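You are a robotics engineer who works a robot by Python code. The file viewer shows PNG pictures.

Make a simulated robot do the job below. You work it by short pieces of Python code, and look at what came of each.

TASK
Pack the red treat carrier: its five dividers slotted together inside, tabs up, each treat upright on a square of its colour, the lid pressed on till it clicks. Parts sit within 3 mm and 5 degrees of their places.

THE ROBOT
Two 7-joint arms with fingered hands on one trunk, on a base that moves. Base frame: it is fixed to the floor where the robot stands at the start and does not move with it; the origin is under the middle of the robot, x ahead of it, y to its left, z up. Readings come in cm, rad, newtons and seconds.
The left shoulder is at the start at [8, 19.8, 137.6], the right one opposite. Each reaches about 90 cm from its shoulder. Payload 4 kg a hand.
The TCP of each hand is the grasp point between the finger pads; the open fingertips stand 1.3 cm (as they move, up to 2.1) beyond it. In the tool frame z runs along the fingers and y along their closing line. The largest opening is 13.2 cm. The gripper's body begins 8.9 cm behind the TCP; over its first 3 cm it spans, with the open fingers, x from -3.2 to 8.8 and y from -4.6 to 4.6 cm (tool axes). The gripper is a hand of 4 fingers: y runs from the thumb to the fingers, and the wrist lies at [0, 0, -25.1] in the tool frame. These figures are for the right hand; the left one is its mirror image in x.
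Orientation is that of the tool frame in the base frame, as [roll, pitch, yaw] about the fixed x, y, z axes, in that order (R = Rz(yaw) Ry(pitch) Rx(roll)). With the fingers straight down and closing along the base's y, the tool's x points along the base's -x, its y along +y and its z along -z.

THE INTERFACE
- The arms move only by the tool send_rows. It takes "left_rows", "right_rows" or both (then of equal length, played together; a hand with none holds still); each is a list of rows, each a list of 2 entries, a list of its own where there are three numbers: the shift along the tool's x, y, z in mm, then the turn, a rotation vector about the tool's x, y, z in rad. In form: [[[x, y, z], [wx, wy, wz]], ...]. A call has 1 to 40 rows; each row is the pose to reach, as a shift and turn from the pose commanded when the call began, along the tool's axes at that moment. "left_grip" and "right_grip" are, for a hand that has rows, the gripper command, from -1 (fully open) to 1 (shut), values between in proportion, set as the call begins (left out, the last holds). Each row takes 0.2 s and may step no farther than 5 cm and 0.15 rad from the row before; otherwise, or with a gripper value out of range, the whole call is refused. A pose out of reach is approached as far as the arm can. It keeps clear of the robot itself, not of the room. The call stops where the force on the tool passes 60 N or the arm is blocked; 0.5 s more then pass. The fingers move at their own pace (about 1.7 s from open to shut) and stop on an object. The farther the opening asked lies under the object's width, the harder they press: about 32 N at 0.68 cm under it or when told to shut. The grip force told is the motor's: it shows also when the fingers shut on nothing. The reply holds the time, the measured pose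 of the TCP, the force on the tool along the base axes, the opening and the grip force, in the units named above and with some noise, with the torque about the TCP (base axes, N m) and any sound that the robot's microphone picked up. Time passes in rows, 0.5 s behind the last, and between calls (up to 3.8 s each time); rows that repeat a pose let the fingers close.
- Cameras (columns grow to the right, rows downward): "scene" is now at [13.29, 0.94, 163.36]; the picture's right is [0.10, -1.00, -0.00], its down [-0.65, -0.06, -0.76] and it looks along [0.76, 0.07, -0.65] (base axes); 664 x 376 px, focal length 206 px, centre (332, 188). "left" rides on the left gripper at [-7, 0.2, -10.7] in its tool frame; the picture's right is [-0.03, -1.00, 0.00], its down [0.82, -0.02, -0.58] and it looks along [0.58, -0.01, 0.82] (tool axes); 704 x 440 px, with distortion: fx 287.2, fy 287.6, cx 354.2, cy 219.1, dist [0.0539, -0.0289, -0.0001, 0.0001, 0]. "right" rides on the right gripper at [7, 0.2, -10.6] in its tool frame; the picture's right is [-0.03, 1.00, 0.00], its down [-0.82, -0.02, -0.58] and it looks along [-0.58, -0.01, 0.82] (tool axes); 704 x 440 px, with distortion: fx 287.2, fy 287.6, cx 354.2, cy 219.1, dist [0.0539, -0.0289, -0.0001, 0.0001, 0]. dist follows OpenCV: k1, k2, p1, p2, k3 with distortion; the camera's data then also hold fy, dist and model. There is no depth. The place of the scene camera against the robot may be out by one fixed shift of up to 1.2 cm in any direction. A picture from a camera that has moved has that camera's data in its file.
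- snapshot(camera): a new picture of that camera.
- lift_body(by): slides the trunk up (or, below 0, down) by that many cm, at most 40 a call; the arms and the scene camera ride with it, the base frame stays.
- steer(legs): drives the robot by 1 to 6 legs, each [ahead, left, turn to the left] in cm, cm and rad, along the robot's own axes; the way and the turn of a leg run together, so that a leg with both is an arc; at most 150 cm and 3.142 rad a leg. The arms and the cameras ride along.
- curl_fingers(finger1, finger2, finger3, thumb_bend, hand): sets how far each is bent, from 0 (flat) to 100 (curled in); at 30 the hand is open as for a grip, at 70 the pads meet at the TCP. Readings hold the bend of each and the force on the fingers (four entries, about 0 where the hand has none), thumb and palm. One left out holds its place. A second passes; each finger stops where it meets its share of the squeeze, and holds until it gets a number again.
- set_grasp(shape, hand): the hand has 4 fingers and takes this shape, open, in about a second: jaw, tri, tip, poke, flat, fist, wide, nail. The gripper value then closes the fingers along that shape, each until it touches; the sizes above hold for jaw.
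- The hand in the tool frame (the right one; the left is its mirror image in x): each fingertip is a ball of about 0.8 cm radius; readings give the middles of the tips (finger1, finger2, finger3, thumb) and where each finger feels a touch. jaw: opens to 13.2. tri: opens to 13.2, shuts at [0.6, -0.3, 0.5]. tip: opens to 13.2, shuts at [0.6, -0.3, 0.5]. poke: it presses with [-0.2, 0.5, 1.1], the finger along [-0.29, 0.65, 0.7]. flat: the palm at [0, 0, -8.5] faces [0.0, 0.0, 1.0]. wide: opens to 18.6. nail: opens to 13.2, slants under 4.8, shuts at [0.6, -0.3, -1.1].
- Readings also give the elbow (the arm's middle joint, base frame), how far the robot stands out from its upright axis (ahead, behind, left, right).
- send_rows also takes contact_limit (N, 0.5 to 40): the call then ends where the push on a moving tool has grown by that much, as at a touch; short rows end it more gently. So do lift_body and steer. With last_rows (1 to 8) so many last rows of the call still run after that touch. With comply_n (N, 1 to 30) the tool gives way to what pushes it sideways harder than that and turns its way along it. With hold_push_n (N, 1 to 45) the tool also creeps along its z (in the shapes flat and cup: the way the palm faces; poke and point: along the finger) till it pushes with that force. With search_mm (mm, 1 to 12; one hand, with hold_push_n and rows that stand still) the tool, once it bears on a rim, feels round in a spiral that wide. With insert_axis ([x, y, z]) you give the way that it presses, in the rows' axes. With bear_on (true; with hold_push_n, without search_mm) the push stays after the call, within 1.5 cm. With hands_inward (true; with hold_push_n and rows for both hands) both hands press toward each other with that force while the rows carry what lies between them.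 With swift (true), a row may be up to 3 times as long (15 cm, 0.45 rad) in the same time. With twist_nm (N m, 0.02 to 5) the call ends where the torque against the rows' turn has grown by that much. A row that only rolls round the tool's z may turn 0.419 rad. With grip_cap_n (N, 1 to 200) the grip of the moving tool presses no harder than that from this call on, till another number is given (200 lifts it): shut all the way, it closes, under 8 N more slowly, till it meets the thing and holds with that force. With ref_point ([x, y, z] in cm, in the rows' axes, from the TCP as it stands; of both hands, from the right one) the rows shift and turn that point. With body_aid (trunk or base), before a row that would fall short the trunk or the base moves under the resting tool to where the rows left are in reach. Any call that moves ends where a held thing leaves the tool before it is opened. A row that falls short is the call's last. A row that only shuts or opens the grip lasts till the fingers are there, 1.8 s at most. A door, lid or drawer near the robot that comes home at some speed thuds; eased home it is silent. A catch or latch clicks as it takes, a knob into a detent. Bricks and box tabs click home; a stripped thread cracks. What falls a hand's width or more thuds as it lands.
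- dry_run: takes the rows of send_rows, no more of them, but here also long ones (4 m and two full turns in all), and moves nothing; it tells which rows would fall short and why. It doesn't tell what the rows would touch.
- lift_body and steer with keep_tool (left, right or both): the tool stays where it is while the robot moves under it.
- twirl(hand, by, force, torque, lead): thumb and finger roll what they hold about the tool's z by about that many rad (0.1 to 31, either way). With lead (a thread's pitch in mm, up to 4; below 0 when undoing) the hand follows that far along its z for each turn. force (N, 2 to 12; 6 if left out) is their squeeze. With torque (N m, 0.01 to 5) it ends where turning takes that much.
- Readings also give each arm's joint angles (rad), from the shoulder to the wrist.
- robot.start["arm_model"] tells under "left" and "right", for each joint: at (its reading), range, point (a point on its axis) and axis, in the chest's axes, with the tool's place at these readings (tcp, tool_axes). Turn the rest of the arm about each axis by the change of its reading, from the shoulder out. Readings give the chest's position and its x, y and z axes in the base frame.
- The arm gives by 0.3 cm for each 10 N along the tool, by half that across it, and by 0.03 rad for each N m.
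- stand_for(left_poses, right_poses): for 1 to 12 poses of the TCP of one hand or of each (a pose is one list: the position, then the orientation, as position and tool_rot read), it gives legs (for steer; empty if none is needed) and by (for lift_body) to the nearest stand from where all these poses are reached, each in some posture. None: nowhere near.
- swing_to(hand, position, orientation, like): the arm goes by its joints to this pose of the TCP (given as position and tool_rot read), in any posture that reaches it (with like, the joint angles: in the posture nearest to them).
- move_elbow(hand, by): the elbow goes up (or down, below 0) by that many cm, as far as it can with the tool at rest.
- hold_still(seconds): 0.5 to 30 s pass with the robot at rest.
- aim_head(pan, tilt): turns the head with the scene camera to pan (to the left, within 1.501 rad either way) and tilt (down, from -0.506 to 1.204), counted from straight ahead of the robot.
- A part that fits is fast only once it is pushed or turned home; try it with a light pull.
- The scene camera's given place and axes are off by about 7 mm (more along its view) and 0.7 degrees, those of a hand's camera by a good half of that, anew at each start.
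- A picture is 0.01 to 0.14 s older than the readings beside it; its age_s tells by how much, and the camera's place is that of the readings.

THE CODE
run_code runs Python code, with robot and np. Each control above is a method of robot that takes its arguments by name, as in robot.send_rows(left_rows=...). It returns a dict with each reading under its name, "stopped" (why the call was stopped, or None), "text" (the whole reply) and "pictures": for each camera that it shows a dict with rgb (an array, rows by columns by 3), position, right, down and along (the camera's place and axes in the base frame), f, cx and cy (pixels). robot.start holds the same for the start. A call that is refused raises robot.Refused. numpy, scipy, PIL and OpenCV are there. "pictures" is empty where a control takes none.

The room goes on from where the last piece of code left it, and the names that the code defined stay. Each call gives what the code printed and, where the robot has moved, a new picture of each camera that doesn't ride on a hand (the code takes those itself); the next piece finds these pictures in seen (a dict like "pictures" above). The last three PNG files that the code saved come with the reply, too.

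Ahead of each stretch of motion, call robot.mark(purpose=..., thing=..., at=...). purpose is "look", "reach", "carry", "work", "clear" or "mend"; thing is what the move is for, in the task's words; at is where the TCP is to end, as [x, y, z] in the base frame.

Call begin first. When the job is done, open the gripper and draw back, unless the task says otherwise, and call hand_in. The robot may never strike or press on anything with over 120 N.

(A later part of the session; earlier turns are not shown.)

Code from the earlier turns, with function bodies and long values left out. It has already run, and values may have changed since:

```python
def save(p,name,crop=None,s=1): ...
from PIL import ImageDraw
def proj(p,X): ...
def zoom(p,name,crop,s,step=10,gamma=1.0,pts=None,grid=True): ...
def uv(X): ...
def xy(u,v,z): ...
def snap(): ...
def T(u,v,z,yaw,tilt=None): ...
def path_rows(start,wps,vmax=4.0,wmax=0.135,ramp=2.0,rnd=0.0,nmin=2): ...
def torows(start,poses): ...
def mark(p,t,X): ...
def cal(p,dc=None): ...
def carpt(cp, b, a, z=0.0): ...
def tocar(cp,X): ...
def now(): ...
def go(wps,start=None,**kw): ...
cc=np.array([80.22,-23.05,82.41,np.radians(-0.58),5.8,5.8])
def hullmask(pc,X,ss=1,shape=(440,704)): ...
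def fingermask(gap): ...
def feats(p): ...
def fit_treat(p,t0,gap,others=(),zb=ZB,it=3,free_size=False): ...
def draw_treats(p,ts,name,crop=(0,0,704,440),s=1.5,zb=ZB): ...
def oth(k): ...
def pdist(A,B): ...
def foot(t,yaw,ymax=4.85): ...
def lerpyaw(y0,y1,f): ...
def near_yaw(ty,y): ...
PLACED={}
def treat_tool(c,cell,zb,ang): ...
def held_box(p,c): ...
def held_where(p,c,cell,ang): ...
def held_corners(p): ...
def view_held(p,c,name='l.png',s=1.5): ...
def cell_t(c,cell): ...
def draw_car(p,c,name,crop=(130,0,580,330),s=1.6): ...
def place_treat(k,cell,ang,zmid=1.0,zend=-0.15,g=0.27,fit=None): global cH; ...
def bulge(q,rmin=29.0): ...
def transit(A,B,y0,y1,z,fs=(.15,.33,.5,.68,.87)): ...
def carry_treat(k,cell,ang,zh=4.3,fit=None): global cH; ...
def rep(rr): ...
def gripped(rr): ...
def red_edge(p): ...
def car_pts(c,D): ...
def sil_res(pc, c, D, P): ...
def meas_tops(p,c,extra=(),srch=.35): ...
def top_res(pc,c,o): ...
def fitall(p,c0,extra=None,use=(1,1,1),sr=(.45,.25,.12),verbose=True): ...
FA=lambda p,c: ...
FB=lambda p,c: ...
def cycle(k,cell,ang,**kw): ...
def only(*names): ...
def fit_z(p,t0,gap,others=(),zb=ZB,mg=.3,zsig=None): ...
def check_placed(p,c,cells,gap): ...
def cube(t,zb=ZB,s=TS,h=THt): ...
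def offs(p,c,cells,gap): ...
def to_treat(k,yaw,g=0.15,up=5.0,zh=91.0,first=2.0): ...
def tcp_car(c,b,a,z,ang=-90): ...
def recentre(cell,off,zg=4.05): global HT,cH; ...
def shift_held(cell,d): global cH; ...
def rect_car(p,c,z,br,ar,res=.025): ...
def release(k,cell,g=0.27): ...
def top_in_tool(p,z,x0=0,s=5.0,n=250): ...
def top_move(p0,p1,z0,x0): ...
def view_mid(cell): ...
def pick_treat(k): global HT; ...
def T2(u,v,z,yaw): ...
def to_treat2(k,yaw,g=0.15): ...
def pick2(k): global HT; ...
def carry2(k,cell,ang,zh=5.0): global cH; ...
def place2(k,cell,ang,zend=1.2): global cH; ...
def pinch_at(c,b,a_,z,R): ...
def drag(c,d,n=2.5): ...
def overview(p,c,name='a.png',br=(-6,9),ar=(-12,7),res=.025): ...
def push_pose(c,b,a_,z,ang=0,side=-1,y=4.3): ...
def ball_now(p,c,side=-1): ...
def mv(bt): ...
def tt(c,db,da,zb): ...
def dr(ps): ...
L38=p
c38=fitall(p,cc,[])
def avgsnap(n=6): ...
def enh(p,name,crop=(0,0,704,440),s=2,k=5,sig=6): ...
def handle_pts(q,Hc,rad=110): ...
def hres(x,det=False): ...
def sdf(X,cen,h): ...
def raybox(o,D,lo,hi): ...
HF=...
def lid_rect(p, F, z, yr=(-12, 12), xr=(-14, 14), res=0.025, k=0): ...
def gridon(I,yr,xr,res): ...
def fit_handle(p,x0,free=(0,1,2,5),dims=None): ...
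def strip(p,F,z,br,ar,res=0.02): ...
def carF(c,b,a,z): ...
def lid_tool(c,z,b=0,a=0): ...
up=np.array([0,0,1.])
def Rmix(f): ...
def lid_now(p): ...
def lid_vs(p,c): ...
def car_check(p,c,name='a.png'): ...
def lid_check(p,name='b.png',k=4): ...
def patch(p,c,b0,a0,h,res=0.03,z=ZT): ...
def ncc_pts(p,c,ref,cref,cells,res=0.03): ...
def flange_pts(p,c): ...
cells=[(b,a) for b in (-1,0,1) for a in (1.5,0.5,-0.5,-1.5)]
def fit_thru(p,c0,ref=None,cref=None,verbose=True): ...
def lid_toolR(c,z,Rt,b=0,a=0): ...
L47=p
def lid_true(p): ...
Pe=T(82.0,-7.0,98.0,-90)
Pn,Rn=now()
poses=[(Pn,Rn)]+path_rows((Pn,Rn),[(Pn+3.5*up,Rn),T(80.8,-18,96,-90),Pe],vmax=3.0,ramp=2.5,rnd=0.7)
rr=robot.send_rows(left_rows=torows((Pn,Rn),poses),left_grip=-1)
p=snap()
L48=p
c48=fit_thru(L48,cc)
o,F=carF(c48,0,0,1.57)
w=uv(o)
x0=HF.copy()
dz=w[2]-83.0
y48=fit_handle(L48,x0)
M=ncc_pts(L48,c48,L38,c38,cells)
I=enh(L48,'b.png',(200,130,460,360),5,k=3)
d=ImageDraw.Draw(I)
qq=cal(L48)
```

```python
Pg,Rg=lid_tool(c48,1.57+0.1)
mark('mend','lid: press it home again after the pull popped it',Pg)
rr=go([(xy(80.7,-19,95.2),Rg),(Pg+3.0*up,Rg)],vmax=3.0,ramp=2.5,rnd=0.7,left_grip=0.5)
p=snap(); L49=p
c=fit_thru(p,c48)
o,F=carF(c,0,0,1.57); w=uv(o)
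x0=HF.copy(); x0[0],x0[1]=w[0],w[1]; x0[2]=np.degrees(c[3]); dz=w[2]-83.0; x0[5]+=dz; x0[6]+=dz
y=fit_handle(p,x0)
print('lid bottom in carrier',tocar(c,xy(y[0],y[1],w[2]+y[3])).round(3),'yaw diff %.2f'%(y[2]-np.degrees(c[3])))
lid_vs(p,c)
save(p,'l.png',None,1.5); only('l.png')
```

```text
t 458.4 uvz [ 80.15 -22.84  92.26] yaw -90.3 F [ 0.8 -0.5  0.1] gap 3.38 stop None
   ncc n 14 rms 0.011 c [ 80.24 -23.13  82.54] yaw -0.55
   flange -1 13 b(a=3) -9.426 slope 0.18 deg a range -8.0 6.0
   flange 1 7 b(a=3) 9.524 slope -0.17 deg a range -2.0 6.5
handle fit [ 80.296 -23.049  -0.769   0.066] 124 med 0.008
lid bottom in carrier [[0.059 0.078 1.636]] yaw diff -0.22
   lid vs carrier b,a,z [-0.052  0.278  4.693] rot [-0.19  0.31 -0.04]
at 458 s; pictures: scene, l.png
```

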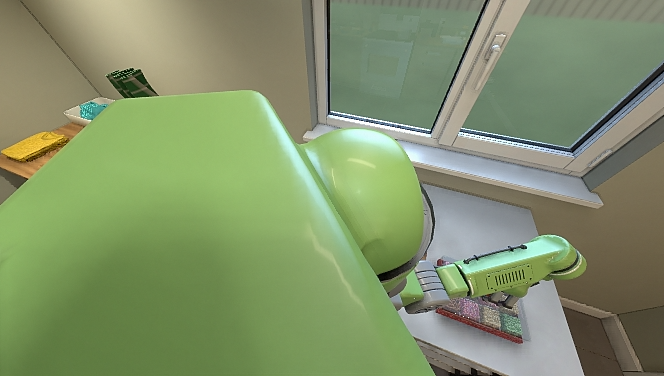

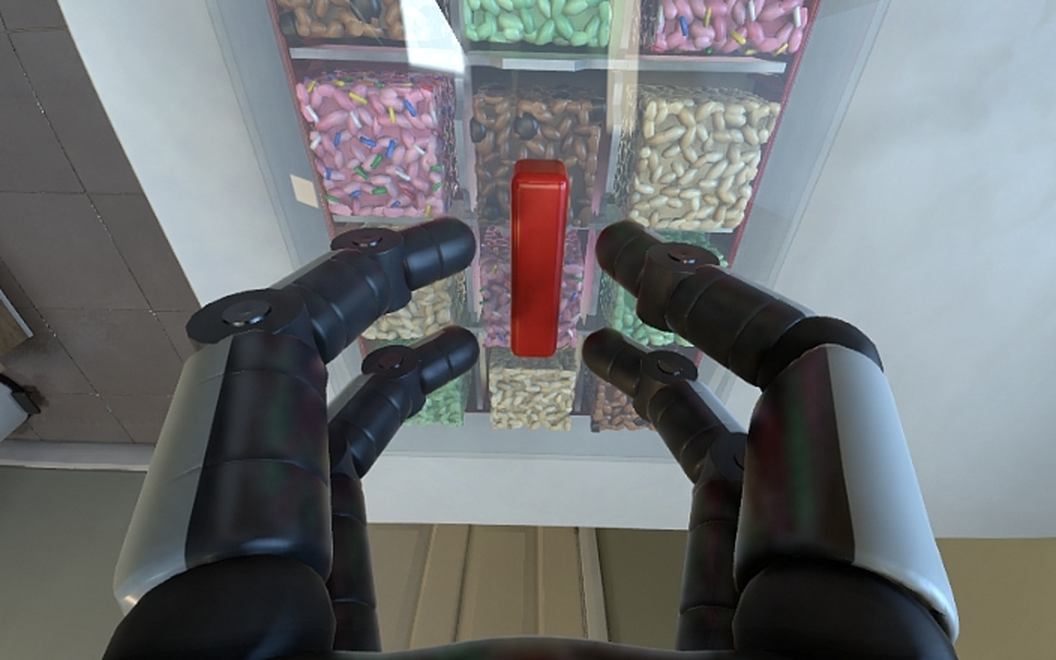

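```python
Pg,Rg=lid_tool(c,1.75,0.03,0.1)
rr=go([(Pg,Rg)],vmax=0.6,ramp=1,contact_limit=5)
rr=robot.send_rows(left_rows=[[[0,0,0],[0,0,0]]]*2,left_grip=1,grip_cap_n=22); rep(rr); print(rr['left_finger forces'],rr.get('left_mean force'))
if min(np.array(rr['left_finger forces'])[[0,1,2,4]])>8:
    mark('work','lid: press it home',now()[0])
    rr=robot.send_rows(left_rows=[[[0,0,0],[0,0,0]]]*8,hold_push_n=25); rep(rr); print(rr['left_finger forces'],rr.get('left_mean force'))
p=snap(); L50=p; lid_true(p)
```

```text
t 460.3 uvz [ 80.23 -23.38  89.26] yaw -90.2 F [0.3 0.1 1.1] gap 3.41 stop None
t 461.8 uvz [ 80.3  -23.23  89.33] yaw -90.2 F [ 1.7 -0.5  0.9] gap 1.54 stop None
[16.3, 15.9, 18.1, 0.0, 16.8, 0.1] [1.5, -0.24, 2.04]
t 463.5 uvz [ 80.23 -23.18  89.16] yaw -90.2 F [ 2.3  5.7 24.6] gap 1.62 stop None
[23.4, 23.6, 26.2, 0.0, 29.0, 0.1] [2.53, 4.65, 20.51]
handle fit [ 80.31  -22.985  -0.728   0.105] 103 med 0.012
    lid bottom in carrier [[0.053 0.086 1.683]] yaw diff -0.18 carrier [ 80.26 -23.07  82.57]
at 464 s; pictures: scene
```

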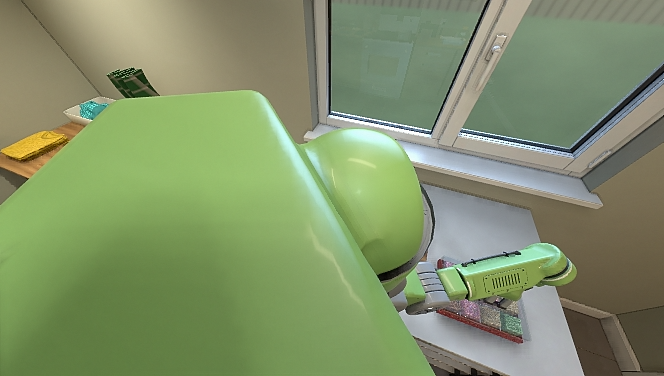

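```python
mark('work','lid: gentle pull to check that it holds',now()[0]+0.1*up)
rows=[[[0,0,-z],[0,0,0]] for z in (3,6.5,9.5,11.5,11.5,11.5,11.5)]
rr=robot.send_rows(left_rows=rows); rep(rr); print(rr.get('left_mean force'), rr['left_finger forces'], rr['left_wrist_torque'])
p=snap(); L51=p; lid_true(p)
```

```text
t 465.0 uvz [ 80.23 -23.17  89.2 ] yaw -90.4 F [ 2.6 -0.6  3.3] gap 1.63 stop None
[2.45, -0.69, 3.79] [20.7, 20.5, 23.3, 0.0, 22.2, 0.1] [-0.01, -0.05, -0.01]
handle fit [ 80.326 -23.027  -0.723   0.076] 107 med 0.01
    lid bottom in carrier [[0.05  0.084 1.69 ]] yaw diff -0.17 carrier [ 80.27 -23.11  82.39]
at 465 s; pictures: scene
```

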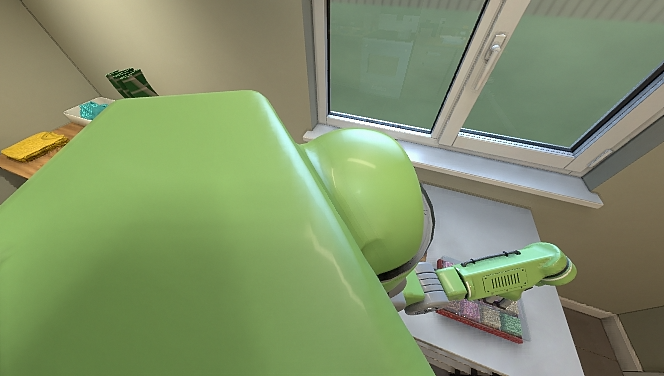

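```python
rows=[[[0,0,-z],[0,0,0]] for z in (1.8,3.2,3.2,3.2,3.2)]
rr=robot.send_rows(left_rows=rows); rep(rr); print(rr.get('left_mean force'), rr['left_finger forces'], rr['left_wrist_torque'])
p=snap(); L52=p; lid_true(p)
```

```text
t 466.1 uvz [ 80.32 -23.17  89.33] yaw -90.4 F [ 4.3 -1.9 -2.1] gap 1.6 stop None
[4.03, -3.23, -2.01] [19.3, 19.5, 22.7, 0.1, 22.0, 0.0] [-0.01, -0.06, -0.03]
handle fit [ 80.34  -22.965  -0.618   0.064] 106 med 0.013
    lid bottom in carrier [[0.06  0.087 1.696]] yaw diff -0.16 carrier [ 80.28 -23.05  82.51]
at 466 s; pictures: scene
```

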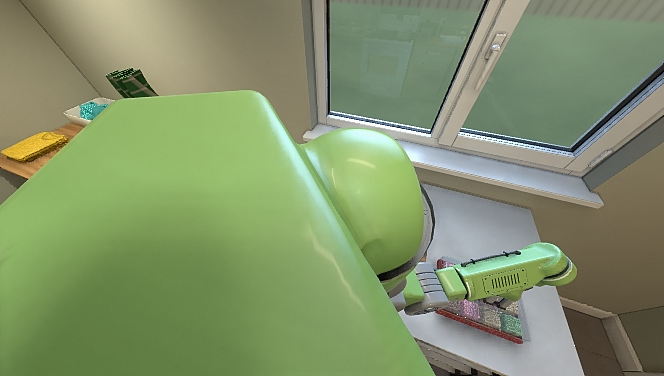

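```python
def lid_lines(p,zt=1.57+3.45):
    c_=fit_thru(p,cc,verbose=False); Fc=carF(c_,0,0,0)
    cam=(np.array(cal(p)['position'])-Fc[0])@Fc[1]
    out=[]
    for sgn in (-1,1):
        br=(-10.2,-8.8) if sgn<0 else (8.8,10.2)
        vals=[]
        for ar in ((1.5,3.5),(3.5,6)):
            I=np.array(lid_rect(p,Fc,zt,br,ar,0.01)).astype(float).mean(2).mean(0)
            I=I-np.convolve(np.pad(I,20,mode='edge'),np.ones(41)/41,'valid')
            bs=br[0]+0.01*np.arange(len(I))
            m=(abs(bs)>9.3)&(abs(bs)<9.8); i=np.where(m)[0][np.argmin(I[m])]
            w_=np.clip(-I[i-6:i+7]+0.3*I[i],0,None); vals.append((bs[i-6:i+7]*w_).sum()/w_.sum())
        out.append(vals)
    out=np.array(out); hw=(out[1].mean()-out[0].mean())/2
    print('edges',out.round(3).ravel(),'half %.3f'%hw,'mid %.3f'%out.mean(),'dz rel 9.48: %.3f'%((hw-9.48)/hw*(cam[2]-zt)),'cam',cam.round(2))
for nm in ('L44','L45','L46','L47','L48','L49','L50','L51','L52'):
    print(nm,end=' '); lid_lines(globals()[nm])
```

```text
L44 edges [-9.47  -9.468  9.601  9.61 ] half 9.537 mid 0.068 dz rel 9.48: 0.073 cam [-0.21  7.02 17.26]
L45 edges [-9.432 -9.432  9.485  9.49 ] half 9.460 mid 0.028 dz rel 9.48: -0.025 cam [-0.31  7.1  16.96]
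L46 edges [-9.434 -9.437  9.497  9.516] half 9.471 mid 0.036 dz rel 9.48: -0.011 cam [-0.31  7.02 17.08]
L47 edges [-9.442 -9.446  9.495  9.508] half 9.473 mid 0.029 dz rel 9.48: -0.009 cam [-0.22  6.99 17.21]
L48 edges [-9.389 -9.385  9.483  9.494] half 9.438 mid 0.051 dz rel 9.48: -0.093 cam [ 1.54 23.04 25.99]
L49 edges [-9.423 -9.421  9.56   9.569] half 9.493 mid 0.071 dz rel 9.48: 0.021 cam [-0.19  7.22 20.29]
L50 edges [-9.456 -9.453  9.614  9.622] half 9.536 mid 0.082 dz rel 9.48: 0.072 cam [-0.27  6.81 17.15]
L51 edges [-9.458 -9.457  9.621  9.632] half 9.542 mid 0.084 dz rel 9.48: 0.079 cam [-0.21  6.76 17.23]
L52 edges [-9.464 -9.461  9.606  9.616] half 9.537 mid 0.074 dz rel 9.48: 0.073 cam [-0.18  6.75 17.26]
at 466 s; pictures: none, as the robot has not moved
```

```python
Pn,Rn=now()
dW=np.array([0.11,-0.09,0.14]); dT=10*Rn.T@dW
rows=[[list(dT*f),[0,0,0]] for f in (0.6,1,1,1,1)]
rr=robot.send_rows(left_rows=rows); rep(rr); print(rr.get('left_mean force'), rr['left_finger forces'], rr['left_wrist_torque'])
p=snap(); L53=p; lid_lines(p)
```

```text
t 467.2 uvz [ 80.34 -23.17  89.34] yaw -90.4 F [ 2.4 -3.1 -6.2] gap 1.59 stop None
[1.53, -2.73, -5.67] [19.6, 20.1, 21.1, 0.0, 20.8, 0.0] [-0.02, -0.06, -0.01]
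edges [-9.465 -9.464  9.613  9.622] half 9.541 mid 0.077 dz rel 9.48: 0.079 cam [-0.14  6.72 17.3 ]
at 467 s; pictures: scene
```

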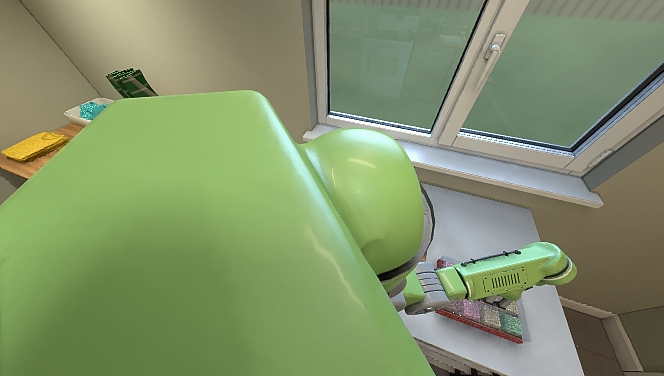

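```python
Pn,Rn=now()
dW=np.array([0.03,-0.03,-0.32]); dT=10*Rn.T@dW
rr=robot.send_rows(left_rows=[[list(dT),[0,0,0]]]*2); rep(rr); print(rr.get('left_mean force'))
if 'heard' not in rr['text']:
    Pe=T(82.0,-7.0,98.0,-90)
    mark('clear','lid: let go and draw back',Pe[0])
    Pn,Rn=now()
    rr=robot.send_rows(left_rows=[[[0,0,-z],[0,0,0]] for z in (0,5,16,32)],left_grip=0.45); rep(rr)
    if 'heard' not in rr['text']:
        rr=go([T(80.8,-18.5,95.6,-90),Pe],vmax=3.0,ramp=2.0,rnd=0.7,left_grip=-1)
p=snap(); L54=p; lid_lines(p); lid_lines(L48)
save(p,'l.png',None,2); only('l.png')
```

```text
t 467.7 uvz [ 80.34 -23.17  89.33] yaw -90.2 F [ 1.  -1.7 -0.4] gap 1.6 stop None
None
t 469.7 uvz [ 80.42 -23.33  92.62] yaw -90.2 F [ 0.7  0.3 -0.2] gap 3.48 stop None
t 471.9 uvz [82.01 -6.87 97.86] yaw -89.8 F [-0.1 -0.4 -0.7] gap 13.1 stop None
edges [-9.404 -9.398  9.485  9.503] half 9.448 mid 0.047 dz rel 9.48: -0.071 cam [ 1.48 23.05 25.88]
edges [-9.389 -9.385  9.483  9.494] half 9.438 mid 0.051 dz rel 9.48: -0.093 cam [ 1.54 23.04 25.99]
at 472 s; pictures: scene, l.png
```

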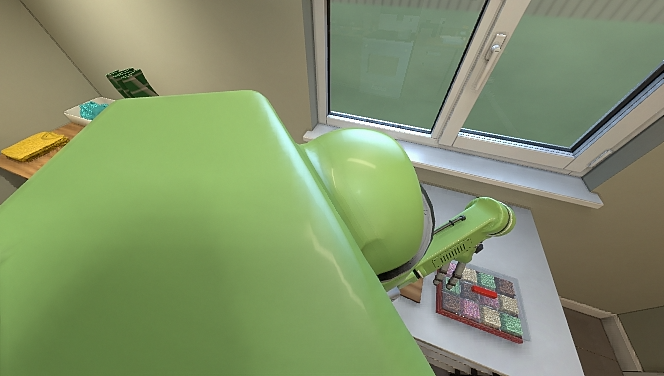

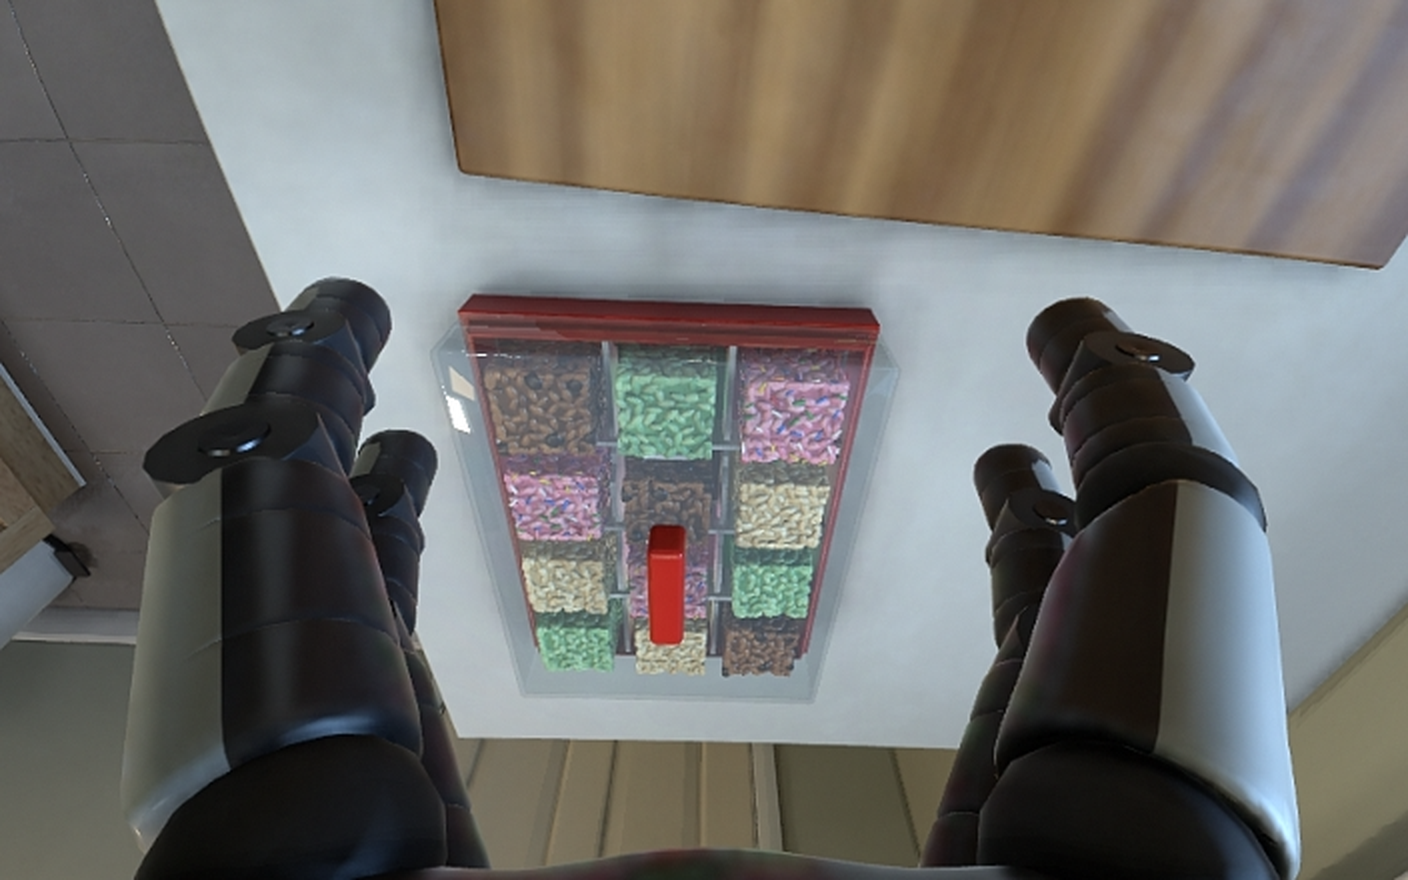

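```python
c54=fit_thru(L54,cc)
M=ncc_pts(L54,c54,L38,c38,cells); print('largest treat shift since packing, cm',np.abs(M[:,5:7]).max().round(3), 'carrier vs start',(c54[:3]-cc[:3]).round(2))
overview(L54,c54,br=(-11,11),ar=(-14,14),res=0.025); only('a.png')
```

```text
ncc n 40 rms 0.013 c [ 80.14 -22.86  82.4 ] yaw -0.45
   flange -1 35 b(a=3) -9.506 slope 0.03 deg a range -10.0 7.0
   flange 1 36 b(a=3) 9.503 slope 0.11 deg a range -10.5 7.0
largest treat shift since packing, cm 0.031 carrier vs start [-0.08  0.19 -0.03]
at 472 s; pictures: a.png
```

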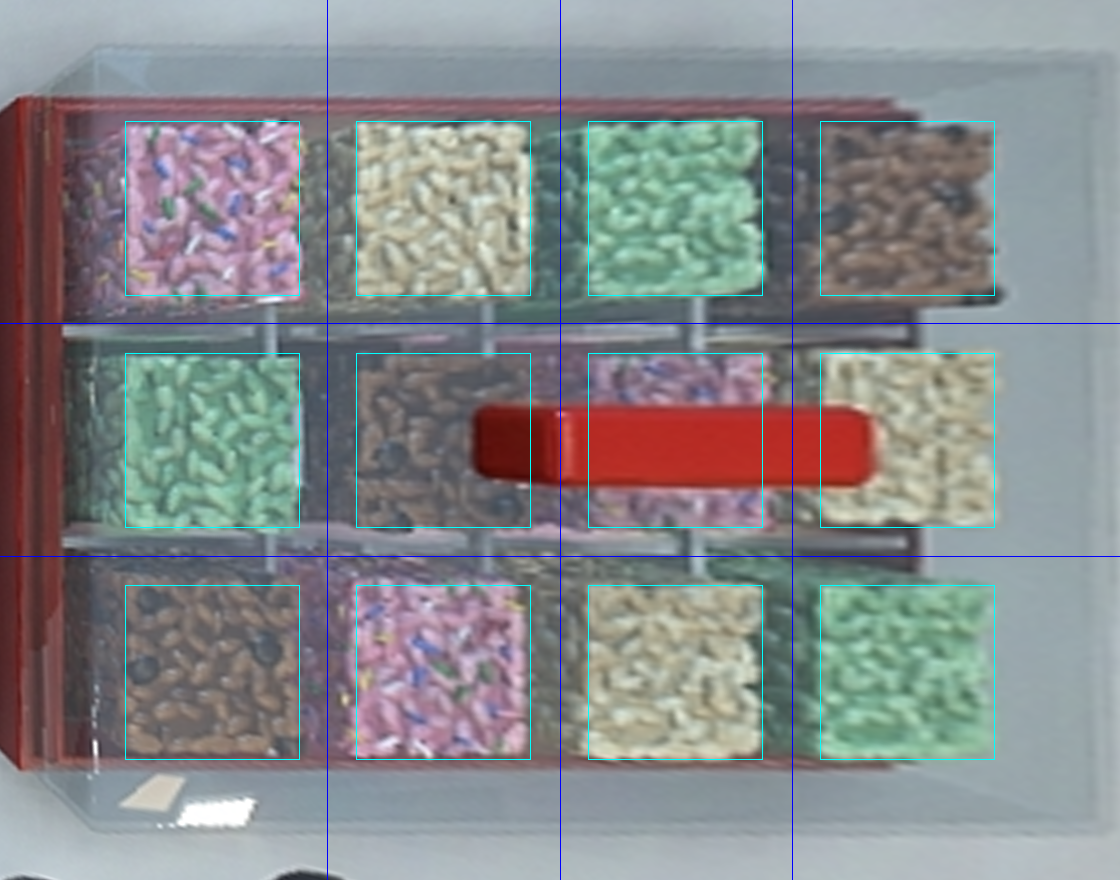

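Request:
hand_in()

```text
Handed in.
```

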